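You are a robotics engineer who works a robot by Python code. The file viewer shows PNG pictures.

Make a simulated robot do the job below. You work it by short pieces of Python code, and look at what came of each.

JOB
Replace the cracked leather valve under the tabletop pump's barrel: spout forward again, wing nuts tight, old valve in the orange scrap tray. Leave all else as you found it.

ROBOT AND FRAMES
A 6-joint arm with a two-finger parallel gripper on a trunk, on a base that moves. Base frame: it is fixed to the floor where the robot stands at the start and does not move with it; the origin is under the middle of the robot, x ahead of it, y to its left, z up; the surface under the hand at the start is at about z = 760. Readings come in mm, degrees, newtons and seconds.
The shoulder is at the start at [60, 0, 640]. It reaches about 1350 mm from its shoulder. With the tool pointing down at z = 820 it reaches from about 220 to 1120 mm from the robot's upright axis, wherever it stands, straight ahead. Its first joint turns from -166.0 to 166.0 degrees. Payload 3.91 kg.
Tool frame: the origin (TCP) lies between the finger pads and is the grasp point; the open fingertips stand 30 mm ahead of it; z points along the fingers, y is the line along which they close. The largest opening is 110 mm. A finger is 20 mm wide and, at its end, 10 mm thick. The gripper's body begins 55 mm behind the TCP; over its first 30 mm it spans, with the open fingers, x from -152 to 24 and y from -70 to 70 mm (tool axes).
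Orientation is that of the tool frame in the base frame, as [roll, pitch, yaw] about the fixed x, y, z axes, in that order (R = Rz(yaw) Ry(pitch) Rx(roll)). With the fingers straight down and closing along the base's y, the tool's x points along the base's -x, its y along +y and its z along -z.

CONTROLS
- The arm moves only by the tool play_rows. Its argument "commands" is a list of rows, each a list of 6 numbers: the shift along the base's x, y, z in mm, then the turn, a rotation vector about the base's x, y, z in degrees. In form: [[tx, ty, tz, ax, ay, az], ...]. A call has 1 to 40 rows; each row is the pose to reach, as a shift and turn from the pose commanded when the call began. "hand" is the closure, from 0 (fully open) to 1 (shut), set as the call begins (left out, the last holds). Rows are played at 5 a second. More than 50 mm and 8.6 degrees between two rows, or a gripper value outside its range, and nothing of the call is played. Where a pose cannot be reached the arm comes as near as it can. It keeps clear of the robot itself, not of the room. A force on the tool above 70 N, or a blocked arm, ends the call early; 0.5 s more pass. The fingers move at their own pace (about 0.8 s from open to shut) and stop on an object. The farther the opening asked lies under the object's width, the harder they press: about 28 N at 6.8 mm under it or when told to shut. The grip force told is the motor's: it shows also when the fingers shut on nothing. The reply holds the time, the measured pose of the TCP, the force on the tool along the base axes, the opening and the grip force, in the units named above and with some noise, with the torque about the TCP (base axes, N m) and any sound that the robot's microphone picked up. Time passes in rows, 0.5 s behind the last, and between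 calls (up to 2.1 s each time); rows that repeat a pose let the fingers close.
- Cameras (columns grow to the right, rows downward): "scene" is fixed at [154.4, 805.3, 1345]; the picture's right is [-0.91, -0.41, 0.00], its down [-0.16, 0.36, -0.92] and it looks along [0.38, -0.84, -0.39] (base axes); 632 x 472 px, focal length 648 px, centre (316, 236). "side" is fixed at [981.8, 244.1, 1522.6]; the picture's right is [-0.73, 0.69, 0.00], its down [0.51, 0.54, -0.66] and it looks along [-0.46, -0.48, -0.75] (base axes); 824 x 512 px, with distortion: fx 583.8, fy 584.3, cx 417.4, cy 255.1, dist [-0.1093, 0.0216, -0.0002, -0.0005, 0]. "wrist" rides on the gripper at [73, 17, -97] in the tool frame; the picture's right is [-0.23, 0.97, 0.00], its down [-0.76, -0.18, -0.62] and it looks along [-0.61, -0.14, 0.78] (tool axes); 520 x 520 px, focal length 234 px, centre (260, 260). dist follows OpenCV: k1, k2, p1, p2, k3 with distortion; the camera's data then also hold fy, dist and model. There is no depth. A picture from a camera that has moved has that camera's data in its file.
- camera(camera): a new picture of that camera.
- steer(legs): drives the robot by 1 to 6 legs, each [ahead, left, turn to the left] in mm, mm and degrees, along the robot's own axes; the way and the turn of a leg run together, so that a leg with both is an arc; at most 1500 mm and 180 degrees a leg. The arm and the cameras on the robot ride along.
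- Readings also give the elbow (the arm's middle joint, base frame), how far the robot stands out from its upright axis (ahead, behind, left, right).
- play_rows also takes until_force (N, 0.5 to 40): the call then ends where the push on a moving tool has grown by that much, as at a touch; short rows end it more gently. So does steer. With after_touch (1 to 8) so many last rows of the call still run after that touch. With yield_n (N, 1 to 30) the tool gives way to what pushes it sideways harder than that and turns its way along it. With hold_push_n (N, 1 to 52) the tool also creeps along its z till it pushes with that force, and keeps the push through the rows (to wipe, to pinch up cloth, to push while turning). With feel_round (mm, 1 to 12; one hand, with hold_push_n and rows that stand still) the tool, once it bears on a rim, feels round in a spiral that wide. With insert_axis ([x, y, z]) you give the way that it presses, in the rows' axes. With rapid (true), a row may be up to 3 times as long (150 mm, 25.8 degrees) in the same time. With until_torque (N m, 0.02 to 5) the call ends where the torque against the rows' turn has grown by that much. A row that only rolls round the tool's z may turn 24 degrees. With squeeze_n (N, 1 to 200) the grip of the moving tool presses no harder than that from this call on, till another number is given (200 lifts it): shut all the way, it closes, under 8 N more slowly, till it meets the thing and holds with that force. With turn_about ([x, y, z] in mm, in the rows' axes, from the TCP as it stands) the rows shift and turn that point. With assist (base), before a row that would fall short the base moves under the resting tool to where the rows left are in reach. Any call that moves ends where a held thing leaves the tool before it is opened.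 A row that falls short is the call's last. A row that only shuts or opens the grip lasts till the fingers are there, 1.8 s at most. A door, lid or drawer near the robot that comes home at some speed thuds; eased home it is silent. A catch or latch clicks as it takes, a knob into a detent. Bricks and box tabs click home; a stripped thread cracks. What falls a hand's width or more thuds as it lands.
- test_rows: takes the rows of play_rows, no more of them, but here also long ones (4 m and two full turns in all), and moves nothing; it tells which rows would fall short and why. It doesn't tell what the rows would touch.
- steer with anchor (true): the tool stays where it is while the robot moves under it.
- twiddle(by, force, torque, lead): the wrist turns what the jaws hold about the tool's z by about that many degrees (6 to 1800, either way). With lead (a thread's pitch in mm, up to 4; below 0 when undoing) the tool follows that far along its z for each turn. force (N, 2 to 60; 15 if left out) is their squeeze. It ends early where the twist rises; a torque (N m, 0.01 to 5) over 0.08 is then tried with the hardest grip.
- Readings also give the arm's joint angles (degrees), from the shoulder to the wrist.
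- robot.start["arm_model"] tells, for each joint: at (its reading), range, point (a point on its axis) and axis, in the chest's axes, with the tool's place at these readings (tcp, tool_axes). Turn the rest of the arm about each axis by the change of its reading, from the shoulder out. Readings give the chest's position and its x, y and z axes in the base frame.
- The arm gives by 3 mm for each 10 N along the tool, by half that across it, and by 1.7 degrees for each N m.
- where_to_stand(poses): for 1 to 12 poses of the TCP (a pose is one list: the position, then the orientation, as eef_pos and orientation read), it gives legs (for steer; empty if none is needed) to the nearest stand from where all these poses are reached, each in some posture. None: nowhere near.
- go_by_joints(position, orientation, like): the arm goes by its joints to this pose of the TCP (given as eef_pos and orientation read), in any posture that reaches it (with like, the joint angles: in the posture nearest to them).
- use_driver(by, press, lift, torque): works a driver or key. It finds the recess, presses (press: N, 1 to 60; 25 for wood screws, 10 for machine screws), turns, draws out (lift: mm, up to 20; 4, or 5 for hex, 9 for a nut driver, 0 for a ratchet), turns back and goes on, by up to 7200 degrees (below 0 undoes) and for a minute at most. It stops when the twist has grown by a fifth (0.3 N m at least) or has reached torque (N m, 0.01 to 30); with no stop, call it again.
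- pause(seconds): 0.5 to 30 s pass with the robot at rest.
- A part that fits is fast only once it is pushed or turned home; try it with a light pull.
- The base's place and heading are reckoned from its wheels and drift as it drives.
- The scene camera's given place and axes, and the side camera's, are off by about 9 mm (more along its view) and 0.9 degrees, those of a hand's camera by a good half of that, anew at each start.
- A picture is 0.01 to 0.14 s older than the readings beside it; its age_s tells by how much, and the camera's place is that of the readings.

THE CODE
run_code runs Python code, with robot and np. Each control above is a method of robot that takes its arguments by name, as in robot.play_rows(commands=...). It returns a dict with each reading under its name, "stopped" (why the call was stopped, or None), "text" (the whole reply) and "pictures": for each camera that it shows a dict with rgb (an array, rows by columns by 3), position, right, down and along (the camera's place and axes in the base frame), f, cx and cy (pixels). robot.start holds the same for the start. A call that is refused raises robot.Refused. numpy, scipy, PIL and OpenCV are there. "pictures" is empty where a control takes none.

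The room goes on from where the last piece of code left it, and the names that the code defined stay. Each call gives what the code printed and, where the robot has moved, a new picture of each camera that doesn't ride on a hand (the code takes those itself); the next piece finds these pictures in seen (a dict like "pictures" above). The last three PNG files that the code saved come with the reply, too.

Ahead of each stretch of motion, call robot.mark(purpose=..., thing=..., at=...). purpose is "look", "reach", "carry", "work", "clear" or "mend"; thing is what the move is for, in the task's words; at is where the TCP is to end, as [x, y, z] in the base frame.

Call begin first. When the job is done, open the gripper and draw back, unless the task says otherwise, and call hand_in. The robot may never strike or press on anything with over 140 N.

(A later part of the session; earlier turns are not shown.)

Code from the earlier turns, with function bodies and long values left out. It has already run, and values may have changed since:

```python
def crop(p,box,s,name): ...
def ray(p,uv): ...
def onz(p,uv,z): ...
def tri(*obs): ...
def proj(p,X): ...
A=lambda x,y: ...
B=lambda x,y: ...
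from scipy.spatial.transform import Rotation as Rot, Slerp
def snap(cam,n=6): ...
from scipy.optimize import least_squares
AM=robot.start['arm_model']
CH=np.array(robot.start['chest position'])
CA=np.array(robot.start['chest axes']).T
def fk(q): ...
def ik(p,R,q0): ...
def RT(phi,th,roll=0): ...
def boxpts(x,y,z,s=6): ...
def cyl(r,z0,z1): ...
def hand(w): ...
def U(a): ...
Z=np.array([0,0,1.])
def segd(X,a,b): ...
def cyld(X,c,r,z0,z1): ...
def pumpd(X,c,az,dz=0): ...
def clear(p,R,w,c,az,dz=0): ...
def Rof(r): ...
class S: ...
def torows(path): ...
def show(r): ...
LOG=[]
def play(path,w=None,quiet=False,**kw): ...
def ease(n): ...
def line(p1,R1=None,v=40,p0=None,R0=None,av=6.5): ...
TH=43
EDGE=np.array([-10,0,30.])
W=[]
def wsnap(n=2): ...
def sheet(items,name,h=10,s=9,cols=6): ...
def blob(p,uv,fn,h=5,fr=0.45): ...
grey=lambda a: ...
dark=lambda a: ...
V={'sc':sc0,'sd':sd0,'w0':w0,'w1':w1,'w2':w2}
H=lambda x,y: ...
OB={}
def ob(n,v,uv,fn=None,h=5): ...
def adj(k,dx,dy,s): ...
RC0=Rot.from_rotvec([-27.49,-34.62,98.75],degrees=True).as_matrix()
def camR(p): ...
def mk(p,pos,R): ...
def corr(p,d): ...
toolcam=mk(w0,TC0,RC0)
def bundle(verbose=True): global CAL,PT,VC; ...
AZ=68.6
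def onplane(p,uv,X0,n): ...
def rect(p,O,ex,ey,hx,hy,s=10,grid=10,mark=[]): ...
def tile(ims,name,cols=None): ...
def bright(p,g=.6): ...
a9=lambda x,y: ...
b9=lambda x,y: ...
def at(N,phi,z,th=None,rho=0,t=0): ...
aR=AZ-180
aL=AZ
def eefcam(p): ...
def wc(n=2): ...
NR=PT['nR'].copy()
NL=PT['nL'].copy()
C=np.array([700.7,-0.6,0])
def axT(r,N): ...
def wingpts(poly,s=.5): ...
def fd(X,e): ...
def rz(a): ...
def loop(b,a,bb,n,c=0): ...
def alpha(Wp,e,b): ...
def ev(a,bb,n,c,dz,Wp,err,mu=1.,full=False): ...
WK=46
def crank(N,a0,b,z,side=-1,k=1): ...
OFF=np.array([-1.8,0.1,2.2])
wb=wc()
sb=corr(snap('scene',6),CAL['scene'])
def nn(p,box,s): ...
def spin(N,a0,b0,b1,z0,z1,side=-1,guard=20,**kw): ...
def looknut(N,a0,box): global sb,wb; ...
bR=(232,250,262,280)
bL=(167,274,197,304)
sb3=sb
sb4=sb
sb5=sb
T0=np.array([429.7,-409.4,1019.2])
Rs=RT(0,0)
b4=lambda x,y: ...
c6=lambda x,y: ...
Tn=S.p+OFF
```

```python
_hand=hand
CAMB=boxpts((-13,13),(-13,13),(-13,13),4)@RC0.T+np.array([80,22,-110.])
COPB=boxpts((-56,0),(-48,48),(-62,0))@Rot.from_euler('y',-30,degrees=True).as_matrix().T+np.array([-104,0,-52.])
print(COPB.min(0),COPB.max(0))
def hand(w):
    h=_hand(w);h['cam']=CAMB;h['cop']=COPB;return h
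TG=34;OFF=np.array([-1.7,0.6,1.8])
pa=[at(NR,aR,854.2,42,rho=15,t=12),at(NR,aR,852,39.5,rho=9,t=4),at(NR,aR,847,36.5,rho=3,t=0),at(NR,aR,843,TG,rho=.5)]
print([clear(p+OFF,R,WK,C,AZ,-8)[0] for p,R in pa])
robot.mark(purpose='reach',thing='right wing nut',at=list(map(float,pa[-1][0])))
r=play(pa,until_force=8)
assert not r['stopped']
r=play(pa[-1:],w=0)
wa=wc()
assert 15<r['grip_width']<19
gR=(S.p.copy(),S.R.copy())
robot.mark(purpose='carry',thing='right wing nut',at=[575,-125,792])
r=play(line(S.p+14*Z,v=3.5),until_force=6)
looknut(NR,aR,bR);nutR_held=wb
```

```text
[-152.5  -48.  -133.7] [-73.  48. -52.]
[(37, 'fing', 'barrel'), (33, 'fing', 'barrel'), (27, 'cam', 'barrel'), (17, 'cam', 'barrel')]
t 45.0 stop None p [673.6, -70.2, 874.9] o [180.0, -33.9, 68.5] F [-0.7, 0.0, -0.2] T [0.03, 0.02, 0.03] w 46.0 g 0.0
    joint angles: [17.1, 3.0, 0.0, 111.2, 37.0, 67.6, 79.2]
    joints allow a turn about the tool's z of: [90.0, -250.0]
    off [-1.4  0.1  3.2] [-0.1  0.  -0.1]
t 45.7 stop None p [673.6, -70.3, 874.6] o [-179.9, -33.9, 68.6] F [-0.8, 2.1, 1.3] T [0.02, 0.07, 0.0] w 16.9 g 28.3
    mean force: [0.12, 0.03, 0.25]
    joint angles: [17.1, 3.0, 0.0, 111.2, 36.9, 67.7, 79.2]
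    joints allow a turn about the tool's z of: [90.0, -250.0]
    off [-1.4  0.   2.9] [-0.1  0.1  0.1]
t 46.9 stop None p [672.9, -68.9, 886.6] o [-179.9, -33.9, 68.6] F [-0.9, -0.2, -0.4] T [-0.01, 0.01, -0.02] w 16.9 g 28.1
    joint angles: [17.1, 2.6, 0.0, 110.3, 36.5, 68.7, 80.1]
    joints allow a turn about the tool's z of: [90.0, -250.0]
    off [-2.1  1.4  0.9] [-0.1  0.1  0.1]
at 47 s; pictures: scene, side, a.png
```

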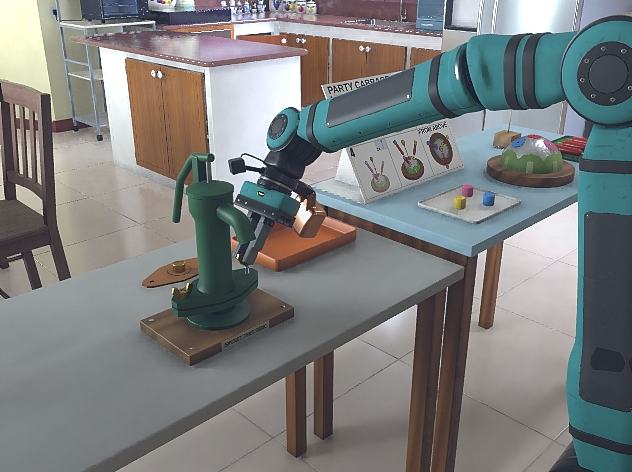

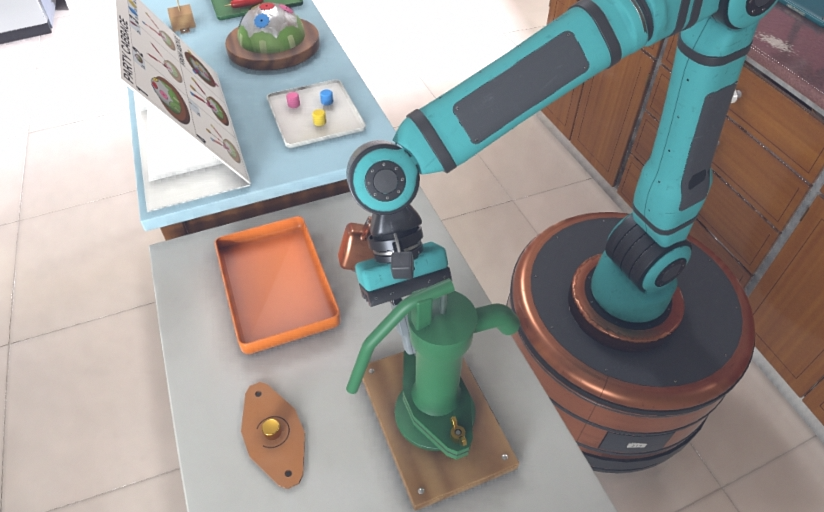

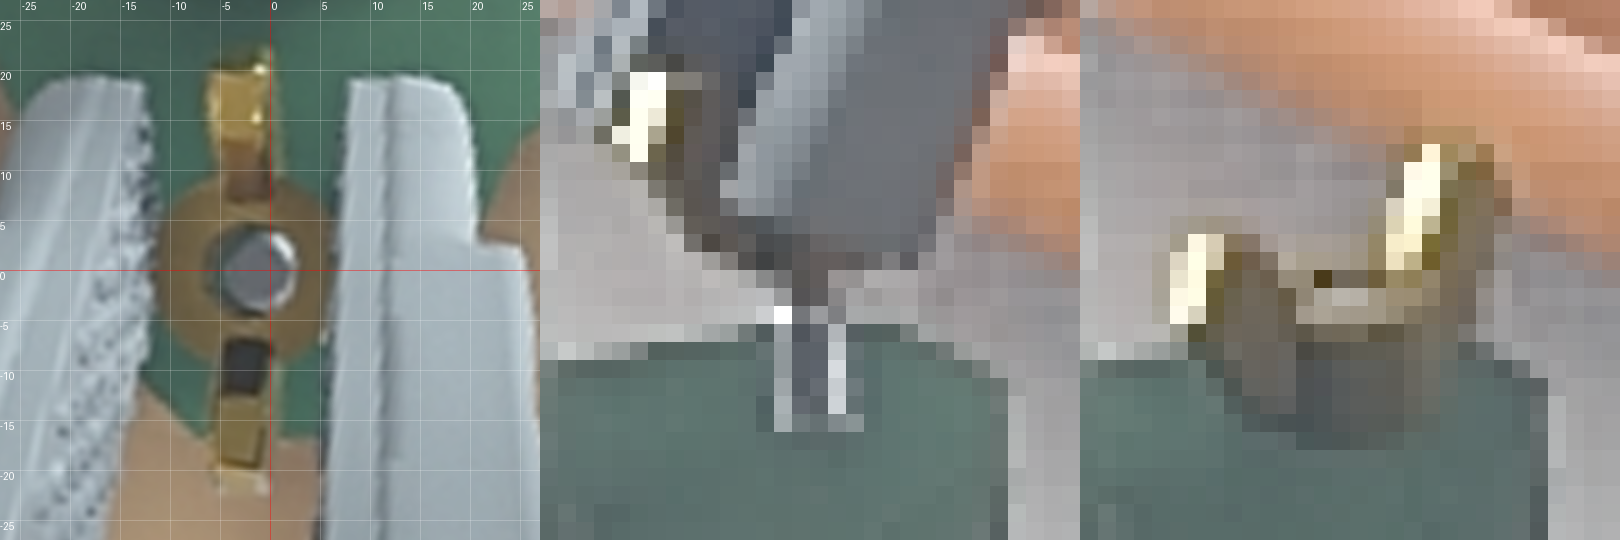

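```python
from scipy.interpolate import CubicSpline, PchipInterpolator
def curve(keys,n,f):
    K=np.array(keys,float);s=np.r_[0,np.cumsum(np.sqrt(np.linalg.norm(np.diff(K,axis=0),axis=1)))];sp=PchipInterpolator(s/s[-1],K)
    return [f(*sp(t)) for t in np.arange(1,n+1)/n]
PR=NR+85*U(aR)-40*U(aR+90)
pa=curve([(.5,0,857),(45,-20,852),(78,-37,815),(85,-40,770)],7,lambda rho,t,z:at(NR,aR,z,TG,rho,t))
robot.mark(purpose='carry',thing='right wing nut',at=list(map(float,pa[-1][0]-8*Z)))
r=play(pa)
p_before=S.p.copy()
r=play(line(S.p-12*Z,v=1.5),until_force=2.5)
print(p_before, 'edge z',(S.p+S.R@EDGE))
wb=wc();crop(wb,(0,0,520,520),2,'a.png')
```

```text
t 48.9 stop None p [605.0, -134.7, 800.0] o [-179.9, -33.9, 68.6] F [0.1, -0.7, -0.6] T [-0.01, 0.0, 0.0] w 16.9 g 28.4
    joint angles: [25.6, 2.4, 0.0, 120.4, 37.7, 65.4, 67.1]
    joints allow a turn about the tool's z of: [100.0, -240.0]
    off [-1.9 -0.3  1.3] [-0.1  0.1  0.1]
t 50.9 stop stopped in row 8: the force on the tool changed by as much as was asked; the commanded pose now lies on the row's line, as far along as the tool got p [606.7, -134.3, 793.2] o [-179.9, -33.9, 68.6] F [-0.5, -0.3, 1.7] T [0.01, -0.02, 0.0] w 16.9 g 28.3
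    joint angles: [25.5, 2.7, 0.0, 120.9, 37.8, 64.7, 66.6]
    joints allow a turn about the tool's z of: [100.0, -240.0]
    stopped in row 8: the force on the tool changed by as much as was asked; the commanded pose now lies on the row's line, as far along as the tool got
    off [-0.2  0.1  6.5] [-0.1  0.1  0.1]
[ 606.9 -134.4  798.7] edge z [ 609.7 -126.4  762.7]
at 51 s; pictures: scene, side, a.png
```

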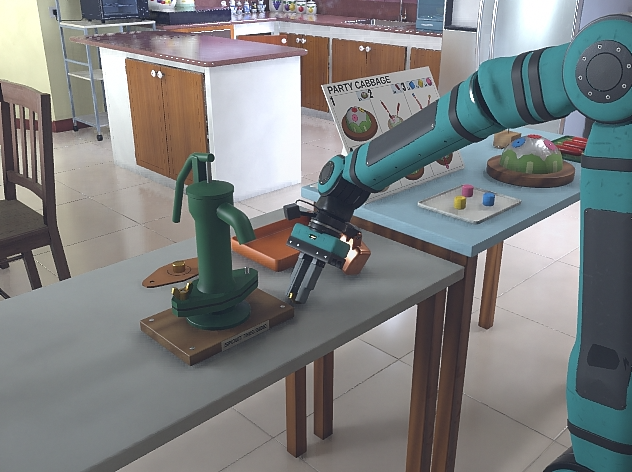

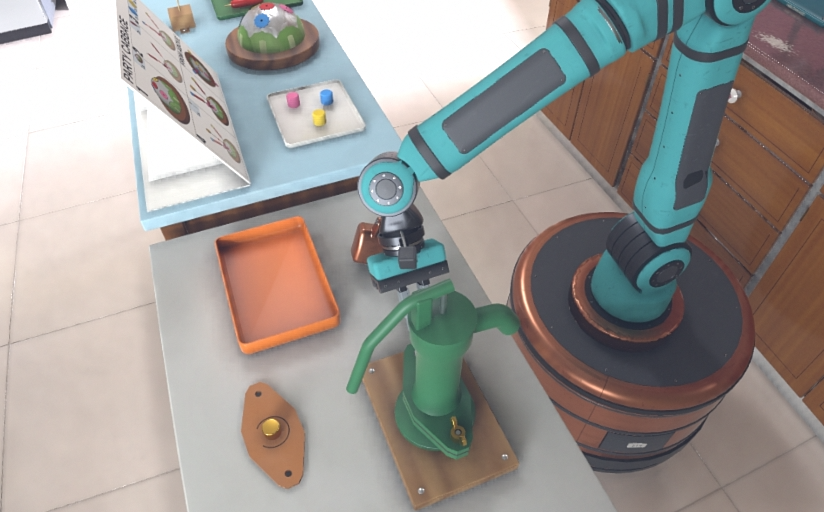

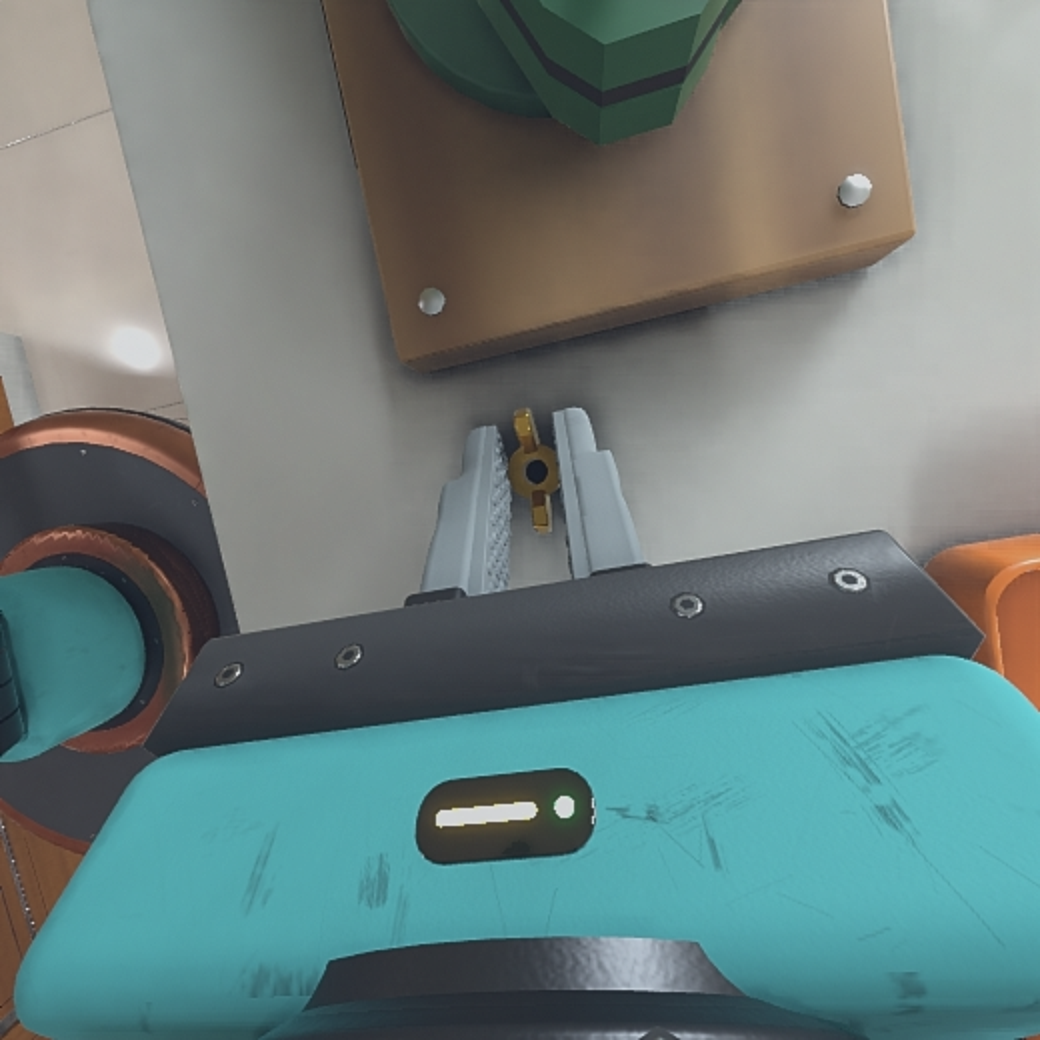

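```python
S.p=np.r_[p_before[:2],791.6];S.R=RT(aR,TG);putR=(S.p.copy(),S.R.copy());wputR=wb
def play(path,w=None,quiet=False,**kw):
    if w is not None: kw['hand']=float(np.clip(1-w/110,0,1))
    r=robot.play_rows(commands=torows(path),**kw)
    if r['stopped']:
        m=np.array(r['eef_pos'])-OFF;Rm=Rof(r);best=None;pp=[(S.p,S.R)]+list(path)
        for (a,Ra),(b,Rb) in zip(pp,pp[1:]):
            rv=Rot.from_matrix(Rb@Ra.T).as_rotvec()
            for t in np.linspace(0,1,41):
                p=a+(b-a)*t;R=Rot.from_rotvec(rv*t).as_matrix()@Ra
                e=np.sum((p-m)**2)+np.sum((3*Rot.from_matrix(R@Rm.T).as_rotvec(degrees=True))**2)
                if best is None or e<best[0]: best=(e,p,R)
        S.p,S.R=best[1:]
    else: S.p,S.R=np.array(path[-1][0],float),path[-1][1]
    S.last=r;LOG.append((S.p.copy(),S.R.copy(),{k:v for k,v in r.items() if k!='pictures'}))
    if not quiet:
        show(r);print('    off',np.array(r['eef_pos'])-S.p,Rot.from_matrix(Rof(r)@S.R.T).as_rotvec(degrees=True),'edge',S.p+OFF+S.R@EDGE)
    return r
def jpts(q):
    R=np.eye(3);t=np.zeros(3);o=[]
    for i in range(7):
        a=np.array(AM['axis'][i]);p=np.array(AM['point'][i]);o.append(CH+CA@(R@p+t))
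        if not a.any(): continue
        Ri=Rot.from_rotvec(a/np.linalg.norm(a)*np.radians(q[i]-AM['at'][i])).as_matrix()
        t=t+R@(p-Ri@p);R=R@Ri
    return o
TRAY=np.array([tri((VC['sc'],a),(VC['sd'],b))[0] for a,b in [((355,229),(302,217)),((277,261),(339,314)),((232,238),(243,344)),((311,211),(215,240))]]);print(TRAY)
def boxd(X,c,az,hx,hy,z1):
    d=np.c_[abs((X-c)@U(az))-hx,abs((X-c)@U(az+90))-hy,X[:,2]-z1];m=d.max(1)
    return np.where(m>0,np.linalg.norm(np.maximum(d,0),axis=1),m)
PUMP=[C,AZ,-8]
def check(path,w,pump=True,every=1):
    q=np.array(S.last['joint angles'])
    for i,(p,R) in enumerate(path):
        q=ik(p+OFF,R,q);J=jpts(q);out=[]
        parts={k:(X@R.T+p+OFF,0) for k,X in hand(w).items()}
        parts['forearm']=(np.linspace(J[4],J[5],40),65)
        for k,(X,rad) in parts.items():
            D=pumpd(X,*PUMP) if pump else {}
            D['table']=X[:,2]-760;D['tray']=boxd(X,TRAY.mean(0),68.6,120,80,792);D['board']=boxd(X,C,AZ,110,75,780);D['flange']=boxd(X,C,AZ,84,42,835)
            for j,d in D.items(): out.append((round(float(d.min()-rad)),k,j))
        if i%every==0 or i==len(path)-1: print(i,q[[0,1,3,4,5,6]].round(),sorted(out)[:3])
    rows=np.array([[0]*6]+torows(path));Rr=Rot.from_rotvec(rows[:,3:],degrees=True)
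    print('max step',np.linalg.norm(np.diff(rows[:,:3],axis=0),axis=1).max(),np.degrees((Rr[1:]*Rr[:-1].inv()).magnitude()).max(),robot.test_rows(commands=torows(path))['text'])
def E(x,y,z,phi,th): return at((x,y),phi,z,th)
def tcurve(keys,f=E):
    K=np.array(keys,float);sp=PchipInterpolator(K[:,0],K[:,1:]);return [f(*sp(t)) for t in range(1,int(K[-1,0])+1)]
e0=S.p+OFF+S.R@EDGE;preL=NL+22*U(aL)
pa=tcurve([(0,*e0,aR,TG),(2,604,-130,805,aR+8,32),(8,505,-70,920,aR+54,18),(14,500,105,960,aR+100,14),(20,640,175,945,aR+146,24),(26,preL[0],preL[1],885,aL,38)])
check(pa,36)
```

```text
[[ 613.5 -427.2  789.7]
 [ 697.2 -215.8  787.1]
 [ 836.2 -271.   788.4]
 [ 753.9 -494.1  783.6]]
0 [ 25.   2. 119.  36.  68.  66.] [(24, 'fing', 'table'), (30, 'fing', 'board'), (38, 'cop', 'table')]
1 [ 25.   2. 117.  33.  72.  65.] [(44, 'fing', 'board'), (45, 'fing', 'table'), (51, 'fing', 'flange')]
2 [ 24.   1. 115.  30.  76.  63.] [(50, 'fing', 'flange'), (60, 'fing', 'board'), (66, 'fing', 'table')]
3 [ 23.  -1. 114.  26.  79.  60.] [(53, 'fing', 'flange'), (78, 'fing', 'board'), (88, 'fing', 'table')]
4 [ 22.  -3. 114.  22.  83.  56.] [(73, 'fing', 'flange'), (94, 'body', 'barrel'), (96, 'fing', 'board')]
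5 [ 19.  -6. 114.  18.  86.  51.] [(92, 'body', 'barrel'), (96, 'fing', 'flange'), (98, 'body', 'spout')]
6 [ 17.  -8. 113.  15.  88.  46.] [(87, 'body', 'spout'), (98, 'body', 'barrel'), (110, 'fing', 'spout')]
7 [ 14.  -9. 113.  12.  90.  42.] [(84, 'body', 'spout'), (94, 'body', 'barrel'), (105, 'fing', 'spout')]
8 [ 11. -10. 112.  11.  91.  38.] [(71, 'body', 'spout'), (84, 'body', 'barrel'), (95, 'fing', 'spout')]
9 [  6. -10. 112.   9.  92.  35.] [(59, 'body', 'spout'), (60, 'cop', 'barrel'), (72, 'cop', 'spout')]
10 [  1. -11. 111.   8.  92.  32.] [(13, 'cop', 'barrel'), (31, 'cop', 'spout'), (42, 'cop', 'handle')]
11 [ -4. -10. 110.   7.  93.  30.] [(8, 'cop', 'barrel'), (25, 'cop', 'spout'), (28, 'cop', 'handle')]
12 [ -8. -10. 109.   6.  93.  27.] [(20, 'cop', 'barrel'), (34, 'cop', 'spout'), (41, 'cop', 'handle')]
13 [-11. -10. 109.   5.  94.  22.] [(24, 'cop', 'barrel'), (36, 'cop', 'spout'), (43, 'cop', 'handle')]
14 [-14.  -8. 107.   4.  94.  17.] [(36, 'cop', 'barrel'), (46, 'cop', 'spout'), (60, 'cop', 'handle')]
15 [-15.  -5. 105.   3.  96.  11.] [(66, 'cop', 'barrel'), (69, 'cop', 'spout'), (86, 'body', 'spout')]
16 [-17.  -1. 101.   1.  97.   4.] [(78, 'body', 'spout'), (94, 'body', 'barrel'), (95, 'cop', 'barrel')]
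17 [-18.   3.  98.  -1.  99.  -3.] [(87, 'body', 'barrel'), (87, 'body', 'spout'), (94, 'fing', 'spout')]
18 [-19.   7.  94.  -3. 101.  -9.] [(87, 'body', 'barrel'), (94, 'body', 'spout'), (94, 'fing', 'spout')]
19 [-19.   9.  91.  -6. 103. -16.] [(86, 'body', 'barrel'), (99, 'fing', 'spout'), (107, 'body', 'spout')]
20 [-19.  11.  89. -10. 103. -22.] [(88, 'body', 'barrel'), (103, 'fing', 'spout'), (108, 'fing', 'barrel')]
21 [-19.  13.  88. -13. 104. -28.] [(91, 'body', 'barrel'), (100, 'fing', 'barrel'), (107, 'fing', 'spout')]
22 [-19.  14.  88. -17. 103. -34.] [(90, 'fing', 'barrel'), (94, 'body', 'barrel'), (98, 'fing', 'flange')]
23 [-18.  16.  88. -21. 102. -40.] [(76, 'fing', 'barrel'), (84, 'fing', 'flange'), (95, 'body', 'barrel')]
24 [-17.  16.  89. -25. 100. -45.] [(61, 'fing', 'barrel'), (67, 'fing', 'flange'), (78, 'cam', 'barrel')]
25 [-16.  17.  90. -29.  97. -50.] [(45, 'fing', 'barrel'), (50, 'fing', 'flange'), (55, 'cam', 'barrel')]
max step 36.06774144165476 8.940172955021273 every row is in reach
at 51 s; pictures: scene, side
```

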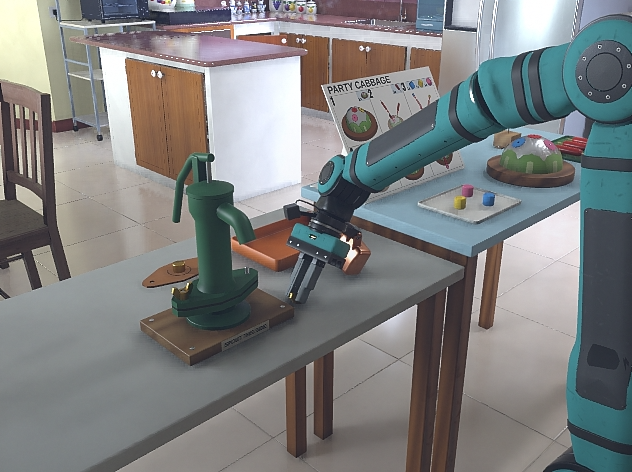

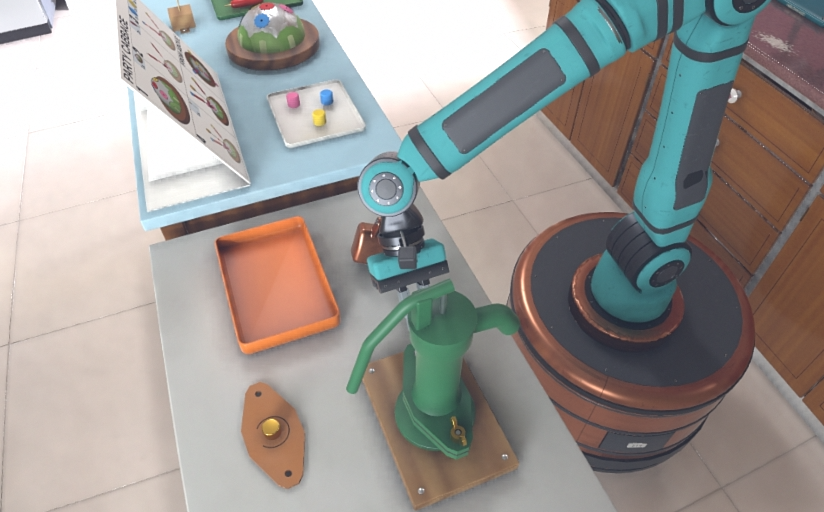

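```python
eL=loop(295,18.5,17,3.5,.5);preL=NL+(eL[0]+8)*U(aL)+(eL[1]+28)*U(aL+90)
pa=tcurve([(0,*e0,aR,TG),(2,603,-130,805,aR+7,31),(8,490,-70,925,aR+51,12),(14,485,115,960,aR+97,9),(20,625,165,945,aR+143,23),(27,preL[0],preL[1],878,aL,TH)])
check(pa,WK,every=1)
```

```text
0 [ 25.   2. 119.  35.  68.  67.] [(24, 'fing', 'table'), (30, 'fing', 'board'), (40, 'cop', 'table')]
1 [ 25.   2. 117.  32.  71.  66.] [(43, 'fing', 'board'), (45, 'fing', 'table'), (51, 'fing', 'flange')]
2 [ 24.   0. 115.  28.  74.  65.] [(50, 'fing', 'flange'), (61, 'fing', 'board'), (67, 'fing', 'table')]
3 [ 22.  -2. 115.  24.  78.  63.] [(54, 'fing', 'flange'), (80, 'fing', 'board'), (87, 'cam', 'barrel')]
4 [ 21.  -5. 115.  19.  81.  59.] [(76, 'fing', 'flange'), (96, 'body', 'barrel'), (100, 'fing', 'board')]
5 [ 18.  -8. 115.  14.  83.  55.] [(99, 'body', 'barrel'), (99, 'body', 'spout'), (104, 'fing', 'flange')]
6 [ 16. -11. 115.  11.  85.  51.] [(95, 'body', 'spout'), (111, 'body', 'barrel'), (114, 'fing', 'spout')]
7 [ 13. -13. 115.   9.  86.  46.] [(96, 'body', 'spout'), (110, 'body', 'barrel'), (112, 'fing', 'spout')]
8 [  9. -13. 114.   8.  87.  42.] [(85, 'body', 'spout'), (102, 'fing', 'spout'), (103, 'body', 'barrel')]
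9 [  5. -14. 114.   7.  88.  40.] [(75, 'cop', 'barrel'), (77, 'body', 'spout'), (82, 'cop', 'spout')]
10 [ -1. -14. 113.   6.  88.  38.] [(35, 'cop', 'barrel'), (45, 'cop', 'spout'), (58, 'cop', 'handle')]
11 [ -6. -14. 113.   6.  89.  36.] [(32, 'cop', 'barrel'), (43, 'cop', 'spout'), (46, 'cop', 'handle')]
12 [-11. -13. 112.   5.  89.  32.] [(49, 'cop', 'barrel'), (53, 'cop', 'spout'), (62, 'cop', 'handle')]
13 [-14. -13. 111.   4.  90.  28.] [(52, 'cop', 'barrel'), (56, 'cop', 'spout'), (64, 'cop', 'handle')]
14 [-15. -11. 110.   4.  90.  21.] [(53, 'cop', 'barrel'), (59, 'cop', 'spout'), (69, 'cop', 'handle')]
15 [-16.  -8. 107.   3.  92.  14.] [(65, 'cop', 'barrel'), (69, 'cop', 'spout'), (88, 'cop', 'handle')]
16 [-17.  -4. 104.   2.  94.   7.] [(83, 'body', 'spout'), (89, 'cop', 'barrel'), (92, 'cop', 'spout')]
17 [-17.   0. 100.  -0.  97.  -0.] [(81, 'body', 'spout'), (87, 'fing', 'spout'), (88, 'body', 'barrel')]
18 [-18.   4.  96.  -2.  99.  -7.] [(82, 'fing', 'spout'), (83, 'body', 'barrel'), (84, 'body', 'spout')]
19 [-18.   7.  93.  -5. 102. -13.] [(78, 'body', 'barrel'), (83, 'fing', 'spout'), (92, 'body', 'spout')]
20 [-19.  10.  91.  -8. 103. -19.] [(76, 'body', 'barrel'), (86, 'fing', 'spout'), (99, 'body', 'spout')]
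21 [-19.  12.  90. -12. 104. -25.] [(78, 'body', 'barrel'), (90, 'fing', 'spout'), (91, 'fing', 'barrel')]
22 [-19.  13.  89. -16. 104. -31.] [(82, 'body', 'barrel'), (85, 'fing', 'barrel'), (95, 'fing', 'spout')]
23 [-19.  15.  89. -20. 104. -36.] [(75, 'fing', 'barrel'), (85, 'fing', 'flange'), (87, 'body', 'barrel')]
24 [-19.  16.  90. -24. 103. -41.] [(64, 'fing', 'barrel'), (72, 'fing', 'flange'), (90, 'body', 'barrel')]
25 [-18.  17.  91. -28. 101. -45.] [(53, 'fing', 'barrel'), (58, 'fing', 'flange'), (79, 'cam', 'barrel')]
26 [-17.  17.  92. -33.  99. -48.] [(40, 'fing', 'barrel'), (43, 'fing', 'flange'), (62, 'cam', 'barrel')]
max step 38.88195038744002 9.050407674857423 every row is in reach
at 51 s; pictures: scene, side
```

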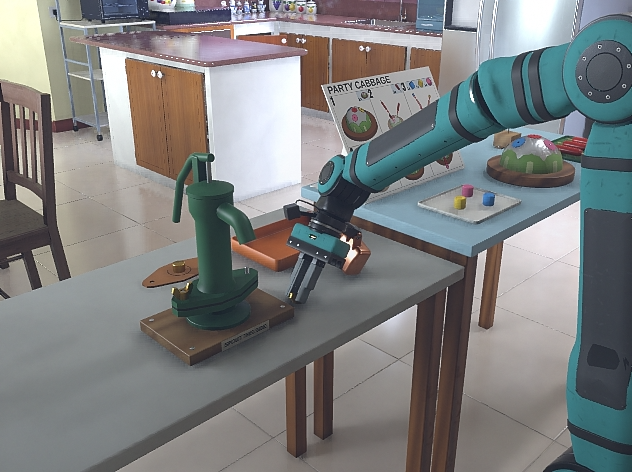

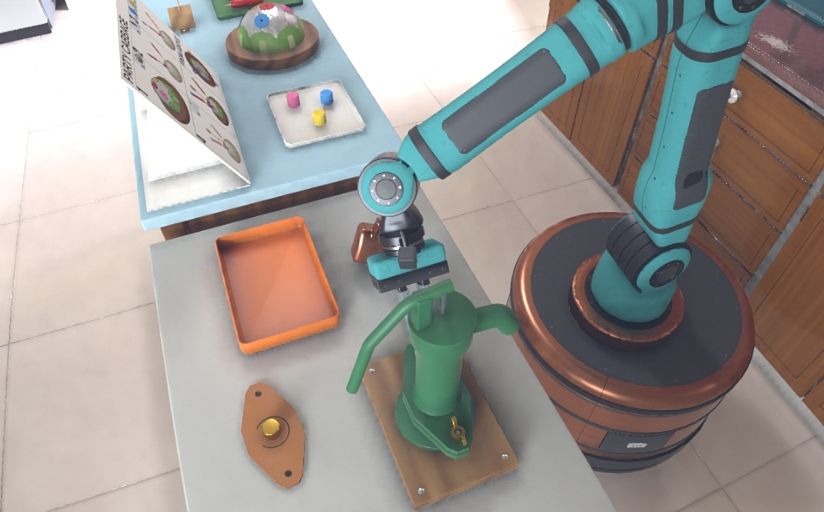

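```python
KRL=[(0,*e0,aR,TG),(2,603,-130,803,aR+5,32),(9,490,-70,925,aR+51,12),(15,485,115,960,aR+97,9),(22,625,165,945,aR+143,23),(29,preL[0],preL[1],878,aL,TH)]
pa=tcurve(KRL)
robot.mark(purpose='clear',thing='right wing nut',at=list(map(float,S.p)))
r=play([(S.p,S.R)],w=WK)
wrelR=wc()
robot.mark(purpose='reach',thing='left wing nut',at=list(map(float,crank(NL,aL,300,847.5)[0])))
r=play(pa)
looknut(NL,aL,bL)
uv=blob(wb,proj(wb,NL),grey,7);print(NL,onz(wb,uv,846.3))
crop(wb,(0,0,520,520),2,'b.png')
```

```text
t 51.5 stop None p [607.1, -134.1, 793.0] o [-179.8, -33.8, 68.5] F [-0.6, 0.2, -0.5] T [0.0, 0.02, 0.0] w 45.8 g 0.0
    mean force: [-0.16, -0.12, 0.92]
    joint angles: [25.5, 2.7, 0.0, 120.9, 37.8, 64.7, 66.8]
    joints allow a turn about the tool's z of: [100.0, -240.0]
    off [0.2 0.3 1.4] [-0.1  0.2  0. ] edge [ 608.3 -125.9  762.9]
t 58.8 stop None p [726.2, 93.0, 903.7] o [-179.8, -42.9, -111.3] F [0.0, -0.8, 0.1] T [0.01, 0.01, 0.01] w 45.8 g 0.1
    joint angles: [-17.3, 16.7, 0.0, 92.6, -32.8, 99.0, -48.2]
    joints allow a turn about the tool's z of: [220.0, -120.0]
    off [-0.9  1.1 -1.3] [ 0.  -0.2  0.2] edge [720.6  80.3 878. ]
[725.   60.4 847.3] [723.6  61.8 846.3]
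at 59 s; pictures: scene, side, a.png, b.png
```

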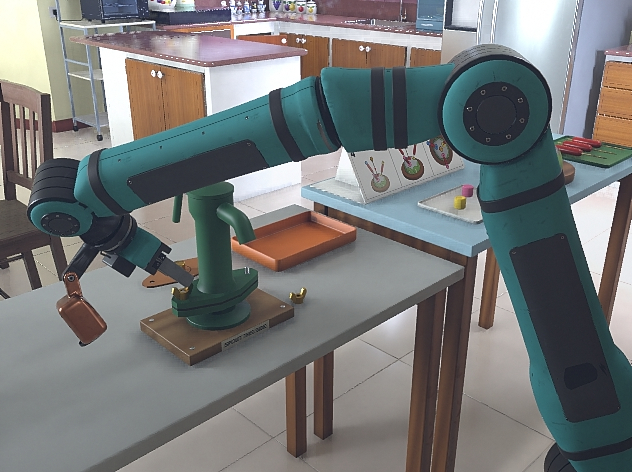

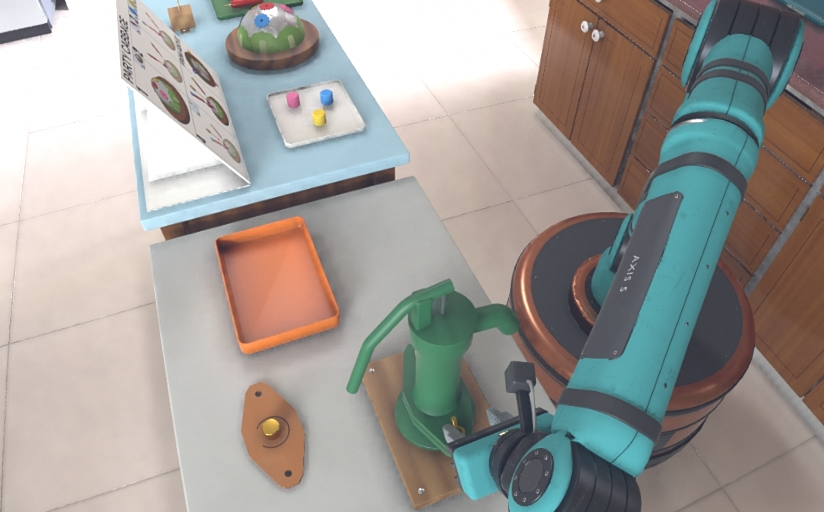

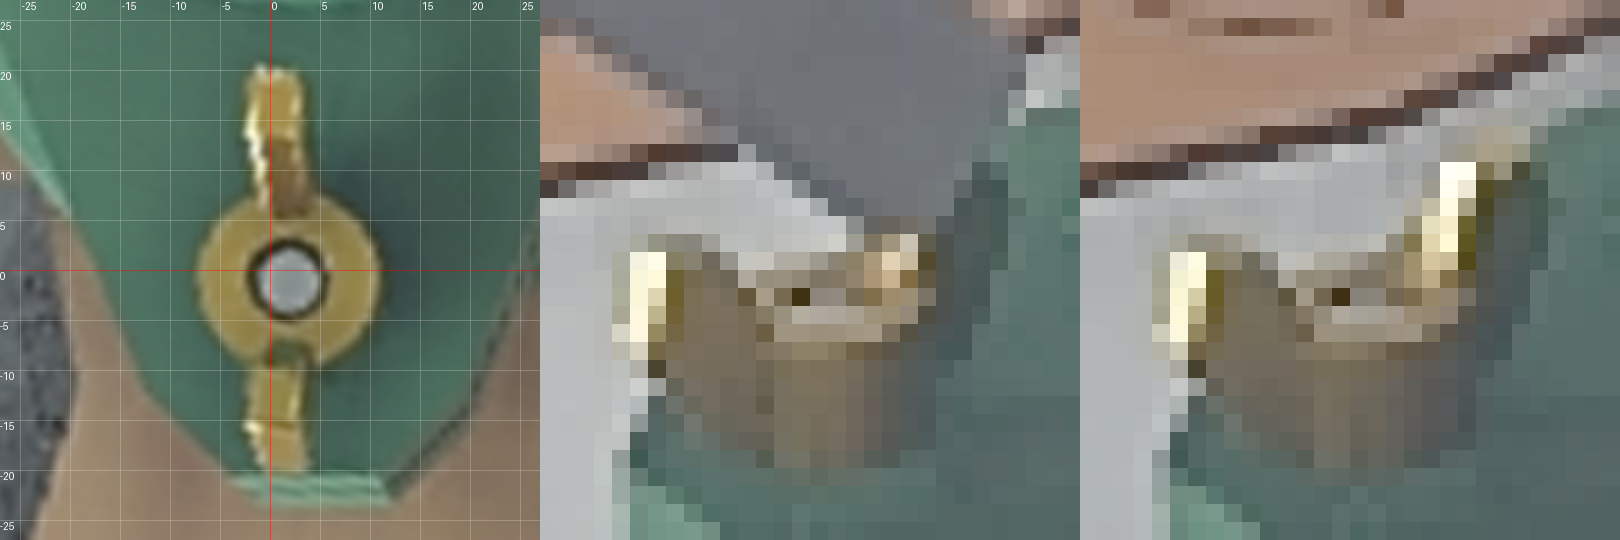

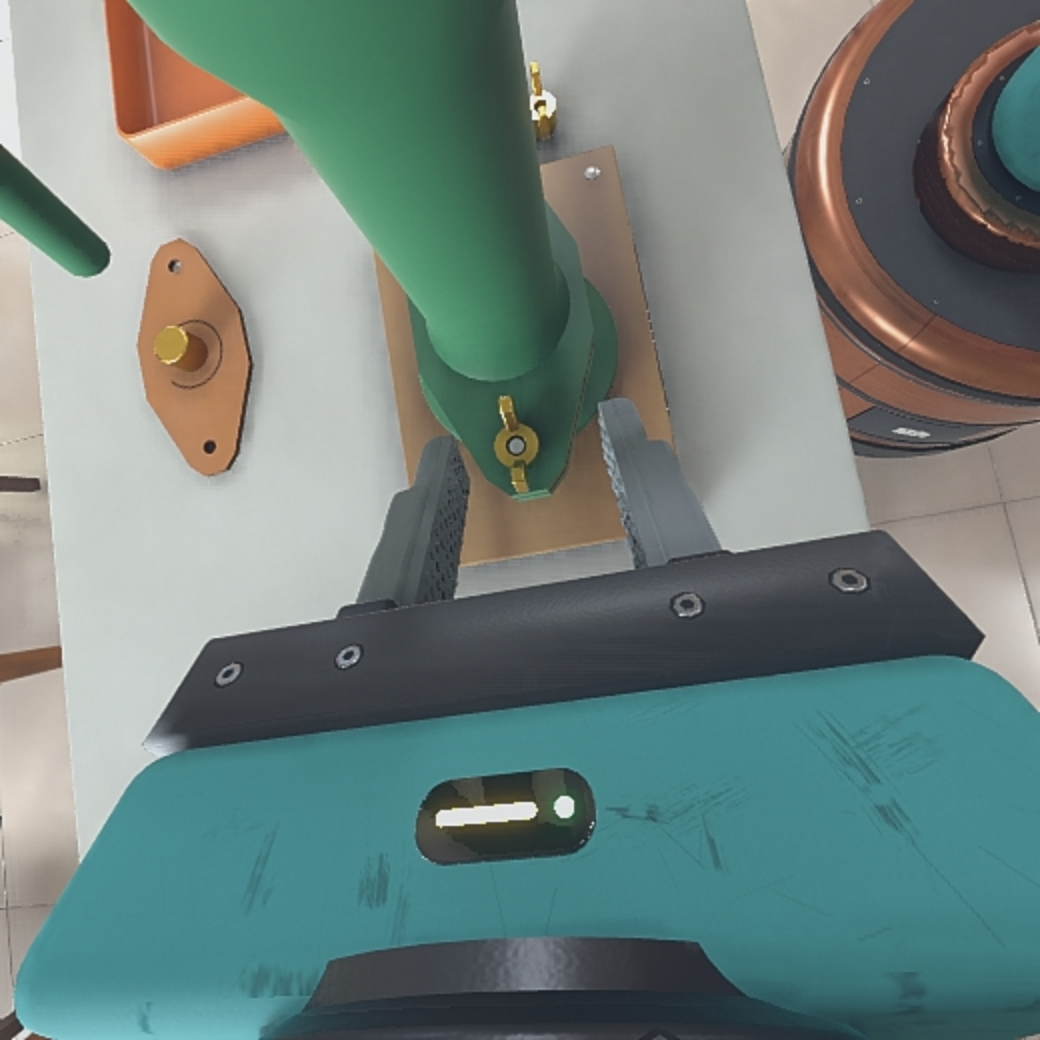

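```python
def addview(i,names):
    k='w%d'%i;p=W[i];e=eefcam(p);V[k]=mk(p,(e['position']+p['position'])/2,camR(p));c=corr(V[k],CAL['wrist'])
    for n in names:
        uv=proj(c,PT[n]);d=np.linalg.norm(PT[n]-c['position'])
        if n=='knob': ob(n,k,uv,lambda a:a[...,1],int(234*16/d)+2)
        else: ob(n,k,uv,dark if n[0]=='h' else grey,int(234*5/d)+3)
    return [(V[k],OB[n,k],n+k) for n in names]
iw=lambda p:[i for i,q in enumerate(W) if q['rgb'] is p['rgb']][0]
it=addview(5,['nR','s1','s3'])+addview(iw(wputR),['s3','s4'])+addview(len(W)-1,['nL','s3','h1','h2'])
sheet(it,'a.png')
bundle()
def truetcp(c):
    tc=corr(toolcam,CAL['wrist']);R=camR(c)@camR(tc).T;return c['position']-R@tc['position'],R
for k in V:
    if k[0]=='w' and 'cp' in V[k]:
        p,R=truetcp(VC[k]);print(k,'true-cmd',p+R@EDGE-V[k]['cp']-V[k]['cR']@EDGE,'true-read',p-V[k]['tp'])
d=PT['nL']-PT['nR'];print(np.linalg.norm(d),np.degrees(np.arctan2(d[1],d[0])))
```

```text
cost 23.292688231601645 91
{'scene': [4.44, 5.2, -13.04, -0.44, -0.09, -0.16], 'side': [2.36, 1.56, -0.09, 0.13, 0.51, -0.57], 'wrist': [-3.58, 3.03, -6.71, -0.27, 0.1, 0.09]} [0.4 0.5 0.7 0.1 0.1 0.1]
[[ 0.1 -0.1 -0.   0.   0.  -0. ]
 [-0.3 -0.1 -0.1  0.  -0.  -0. ]
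 [ 0.1  0.2  0.1 -0.   0.   0. ]
 [-0.3 -0.  -0.   0.  -0.   0. ]
 [ 0.3  0.3  0.3 -0.1  0.   0. ]
 [ 0.1 -0.  -0.3  0.  -0.   0. ]
 [-0.2  0.  -0.1  0.   0.  -0. ]]
b1 [808.7  75.1 776.8] [0.9 1.  1.3] {'sc': [-1.0, -0.0], 'sd': [0.2, -0.3], 'w1': [0.1, 0.5], 'w2': [-0.1, -0.3]}
b2 [670.6 128.4 776.6] [1.1 1.1 1.4] {'sc': [-0.4, 0.3], 'sd': [0.4, -0.9], 'w1': [0.5, 0.0]}
blu [ 370.7 -669.6  827.3] [1.4 3.3 3.1] {'sc': [-0.2, 0.2], 'sd': [-0.1, -0.5], 'w0': [0.1, -0.1]}
h1 [898.8 -73.5 762.3] [0.9 0.7 1.1] {'sc': [0.2, 0.0], 'sd': [0.2, 0.0], 'w1': [0.0, -0.0], 'w2': [0.1, 0.1], 'w14': [-0.2, 0.1]}
h2 [ 862.1 -199.9  762.3] [0.9 0.8 1.2] {'sd': [0.1, -0.0], 'w1': [0.2, 0.0], 'w2': [0.0, 0.0], 'w14': [0.3, 0.0]}
he [802.9 -39.8 917.7] [0.8 0.9 1.2] {'sc': [-0.2, 0.2], 'sd': [-0.0, -0.2]}
knob [ 880.1 -136.4  778.8] [0.9 0.7 1.2] {'sc': [-0.4, -0.6], 'sd': [-0.2, -0.0], 'w1': [-0.2, 0.2], 'w2': [-0.1, -0.1]}
nL [724.   60.9 846.8] [0.5 0.6 1.1] {'sc': [0.6, 0.1], 'sd': [-0.0, 0.1], 'w14': [-0.0, 0.1]}
nR [676.2 -61.2 846.7] [0.4 0.4 1.1] {'sc': [0.2, -0.2], 'w1': [0.1, 0.0], 'w2': [0.0, 0.0], 'w3': [-0.1, -0.0], 'w5': [0.1, -0.1]}
pnk [ 429.1 -710.7  826.1] [1.6 3.3 2.8] {'sc': [0.0, 0.0], 'sd': [0.1, 0.1], 'w0': [-0.0, 0.1]}
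s1 [790.2  66.3 779.1] [0.6 0.7 1. ] {'sc': [0.1, 0.3], 'sd': [-0.1, 0.2], 'w1': [-0.1, -0.1], 'w2': [0.1, 0.1], 'w3': [0.0, -0.0], 'w5': [-0.0, 0.1]}
s2 [678.5 109.3 779. ] [0.7 0.8 1. ] {'sc': [-0.0, -0.1], 'sd': [-0.1, -0.0], 'w1': [-0.1, -0.1]}
s3 [610.2 -67.1 778.9] [0.4 0.4 0.9] {'sc': [-0.1, -0.0], 'w1': [0.0, -0.0], 'w0': [0.0, -0.1], 'w5': [0.0, 0.1], 'w12': [-0.1, -0.1], 'w14': [-0.1, -0.2]}
s4 [ 721.4 -109.9  779.1] [0.6 0.5 1. ] {'sd': [-0.0, 0.2], 'w1': [-0.3, -0.1], 'w12': [0.1, 0.1]}
tc [ 362.6 -402.8  757. ] [1.1 1.3 2.2] {'sc': [0.3, 0.1], 'sd': [0.1, -0.1], 'w0': [0.1, 0.2]}
yel [ 427.5 -619.2  827.3] [1.5 2.5 2.6] {'sc': [0.1, 0.1], 'sd': [0.1, -0.0], 'w0': [-0.0, 0.1]}
[[0.6, -1.3], [0.3, 2.5], [-1.4, -0.4], [0.2, -1.3], [-0.0, 1.4], [0.1, -0.3], [-0.3, 0.9]]
w1 true-cmd [ 0.6 -0.3  0.7] true-read [-0.3  0.2  0.1]
w2 true-cmd [-2.1 -0.3  2.6] true-read [-0.  -0.2 -0.1]
w3 true-cmd [-2.3  0.2  2.3] true-read [-0.3  0.2  0.1]
w5 true-cmd [-2.5  1.1  2.6] true-read [-0.1  0.   0.2]
w12 true-cmd [-1.   0.4  0.5] true-read [-0.9  0.4  0.5]
w14 true-cmd [-0.7  0.1 -0.3] true-read [ 0.2 -0.9  0.9]
131.07864413463062 68.60850359804208
at 59 s; pictures: a.png
```

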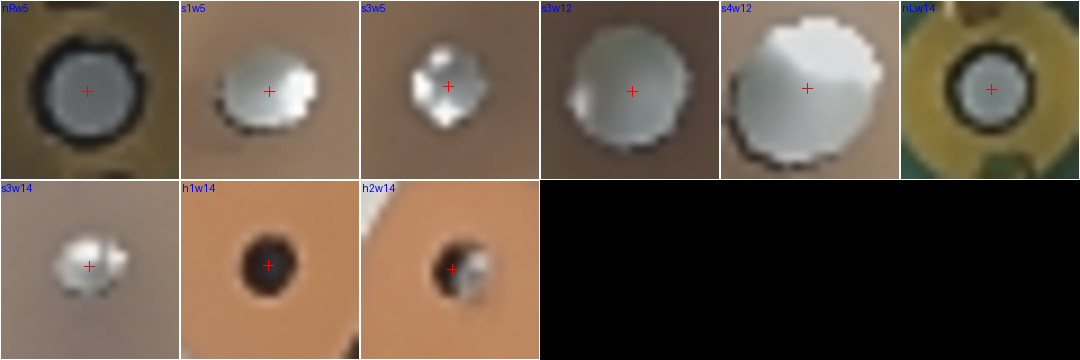

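```python
NR=PT['nR'].copy();NL=PT['nL'].copy();C=(NR+NL)/2*[1,1,0];PUMP=[C,AZ,-8]
def pnp(names,c=None,sh=None):
    p=W[-1] if c is None else W[iw(c)];e=eefcam(p);c=corr(mk(p,(e['position']+p['position'])/2,camR(p)),CAL['wrist']);o=[]
    for n in names:
        uv=proj(c,PT[n]);d=np.linalg.norm(PT[n]-c['position'])
        if not (12<uv[0]<508 and 12<uv[1]<330): continue
        u2=blob(c,uv,dark if n[0]=='h' else grey,int(234*5/d)+3)
        if np.linalg.norm(uv-u2)<4: o.append((n,u2))
    f=lambda x:np.r_[np.concatenate([(proj(corr(c,x),PT[n])-uv)/.3 for n,uv in o]),x/[.6,.6,.6,.08,.08,.08]]
    s=least_squares(f,np.zeros(6),loss='soft_l1');c2=corr(c,s.x);pp,R=truetcp(c2);off=pp+R@EDGE-p['cp']-p['cR']@EDGE
    print('   pnp',[n for n,_ in o],'cost %.1f'%s.cost,'true-cmd',off)
    if sh: sheet([(c,uv,n) for n,uv in o],sh)
    return c2,off
OFF=np.array([-.7,.1,0.])
p1=crank(NL,aL,300,847.)
r=play(line(*p1,v=9))
wb=wc();c2,off=pnp(['nL','s3','h1','h2'])
if np.linalg.norm(off-OFF)<4: OFF=off
robot.mark(purpose='work',thing='left wing nut',at=list(map(float,crank(NL,aL,334,852)[0])))
r=spin(NL,aL,300,334+180,847.,847.6,guard=14)
looknut(NL,aL,bL)
```

```text
t 60.1 stop None p [722.0, 87.8, 875.4] o [-179.8, -43.1, -111.4] F [-0.4, -0.5, -0.2] T [-0.02, -0.03, 0.0] w 45.8 g 0.1
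    joint angles: [-17.1, 16.8, 0.0, 95.5, -32.7, 96.4, -46.7]
    joints allow a turn about the tool's z of: [220.0, -120.0]
    off [-0.6  0.5 -0.4] [-0.1 -0.1  0.1] edge [717.1  75.2 847. ]
   pnp ['nL', 's3', 'h1', 'h2'] cost 3.8 true-cmd [-1.5  0.1  1.5]
t 63.4 stop None p [689.4, 71.0, 876.2] o [179.9, -42.9, -111.3] F [-0.8, 3.1, -1.5] T [0.11, 0.02, 0.01] w 45.5 g 0.1
    joint angles: [-16.6, 13.6, 0.0, 100.0, -32.7, 95.0, -46.5]
    joints allow a turn about the tool's z of: [210.0, -120.0]
    off [-0.8  1.2  1.3] [0.1 0.  0. ] edge [684.   57.7 847.6]
at 63 s; pictures: scene, side, a.png
```

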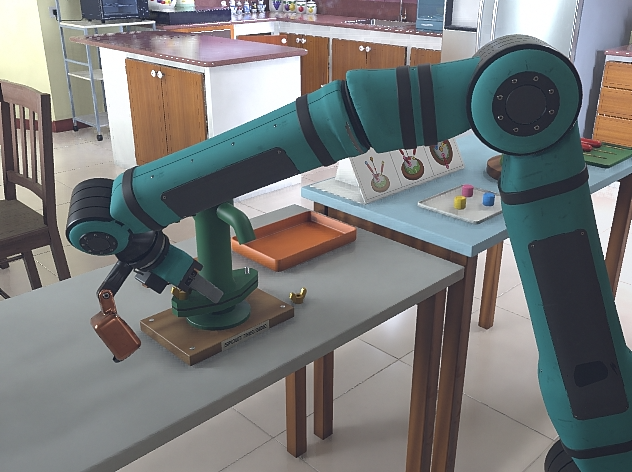

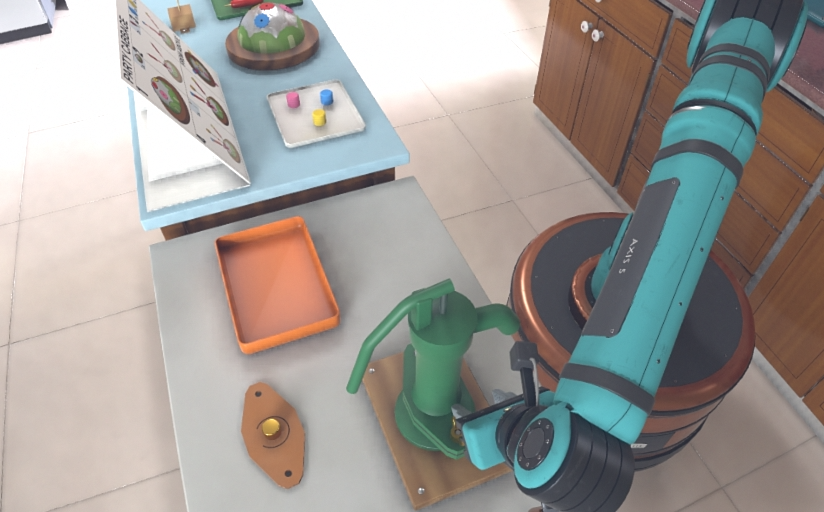

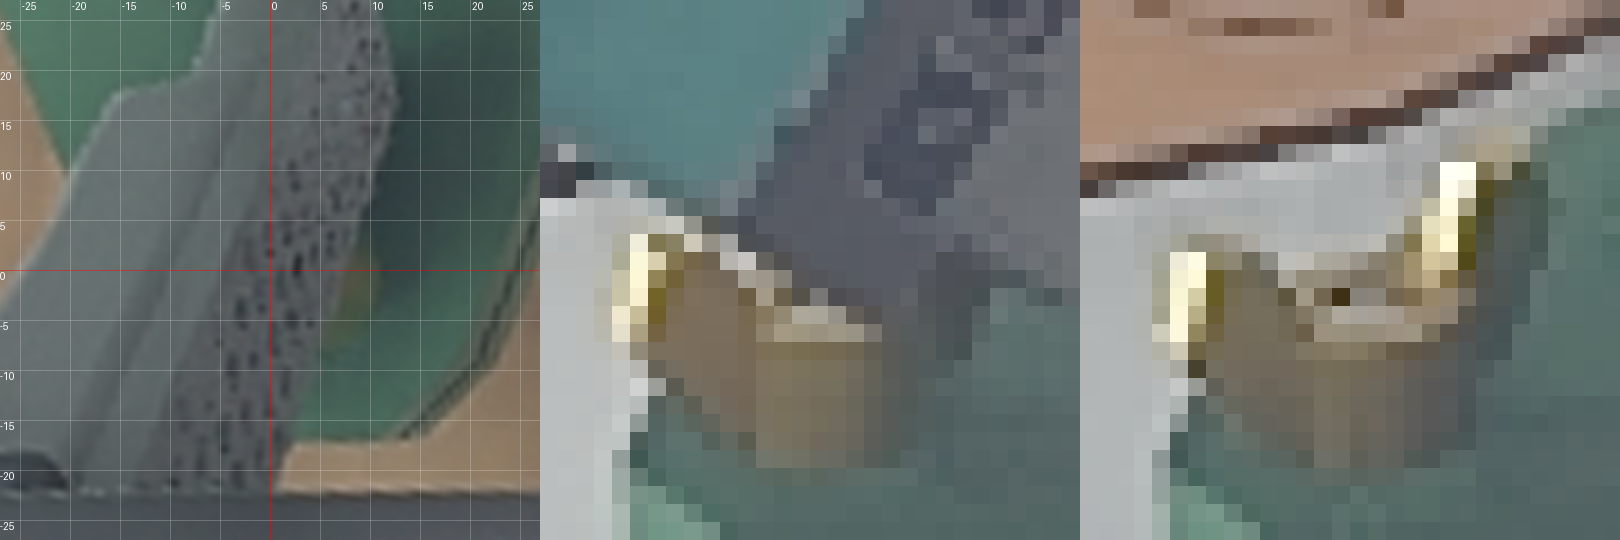

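```python
OFF=np.array([-1.2,.4,1.0])
r=spin(NL,aL,154,154+720,847.6,850.1)
assert not r['stopped']
r=spin(NL,aL,154,154+540,850.1,852.2)
looknut(NL,aL,bL);sb4=sb
```

```text
t 73.7 stop None p [689.2, 71.5, 878.3] o [-179.9, -42.9, -111.3] F [-1.4, 1.4, -0.1] T [0.07, 0.05, 0.04] w 45.5 g 0.0
    joint angles: [-16.5, 13.4, 0.0, 99.8, -32.8, 95.2, -46.7]
    joints allow a turn about the tool's z of: [210.0, -120.0]
    off [-0.8  2.   0.4] [ 0.1 -0.1  0.2] edge [684.   57.7 850.1]
t 81.4 stop None p [717.2, 97.3, 881.2] o [-179.7, -43.1, -111.6] F [1.4, -0.5, -1.0] T [-0.01, -0.03, -0.01] w 46.0 g 1.3
    joint angles: [-17.9, 16.6, 0.0, 95.1, -32.4, 97.1, -46.3]
    joints allow a turn about the tool's z of: [210.0, -120.0]
    off [-1.1  0.   1.2] [-0.2 -0.2  0. ] edge [712.3  85.4 852.2]
at 81 s; pictures: scene, side, a.png
```

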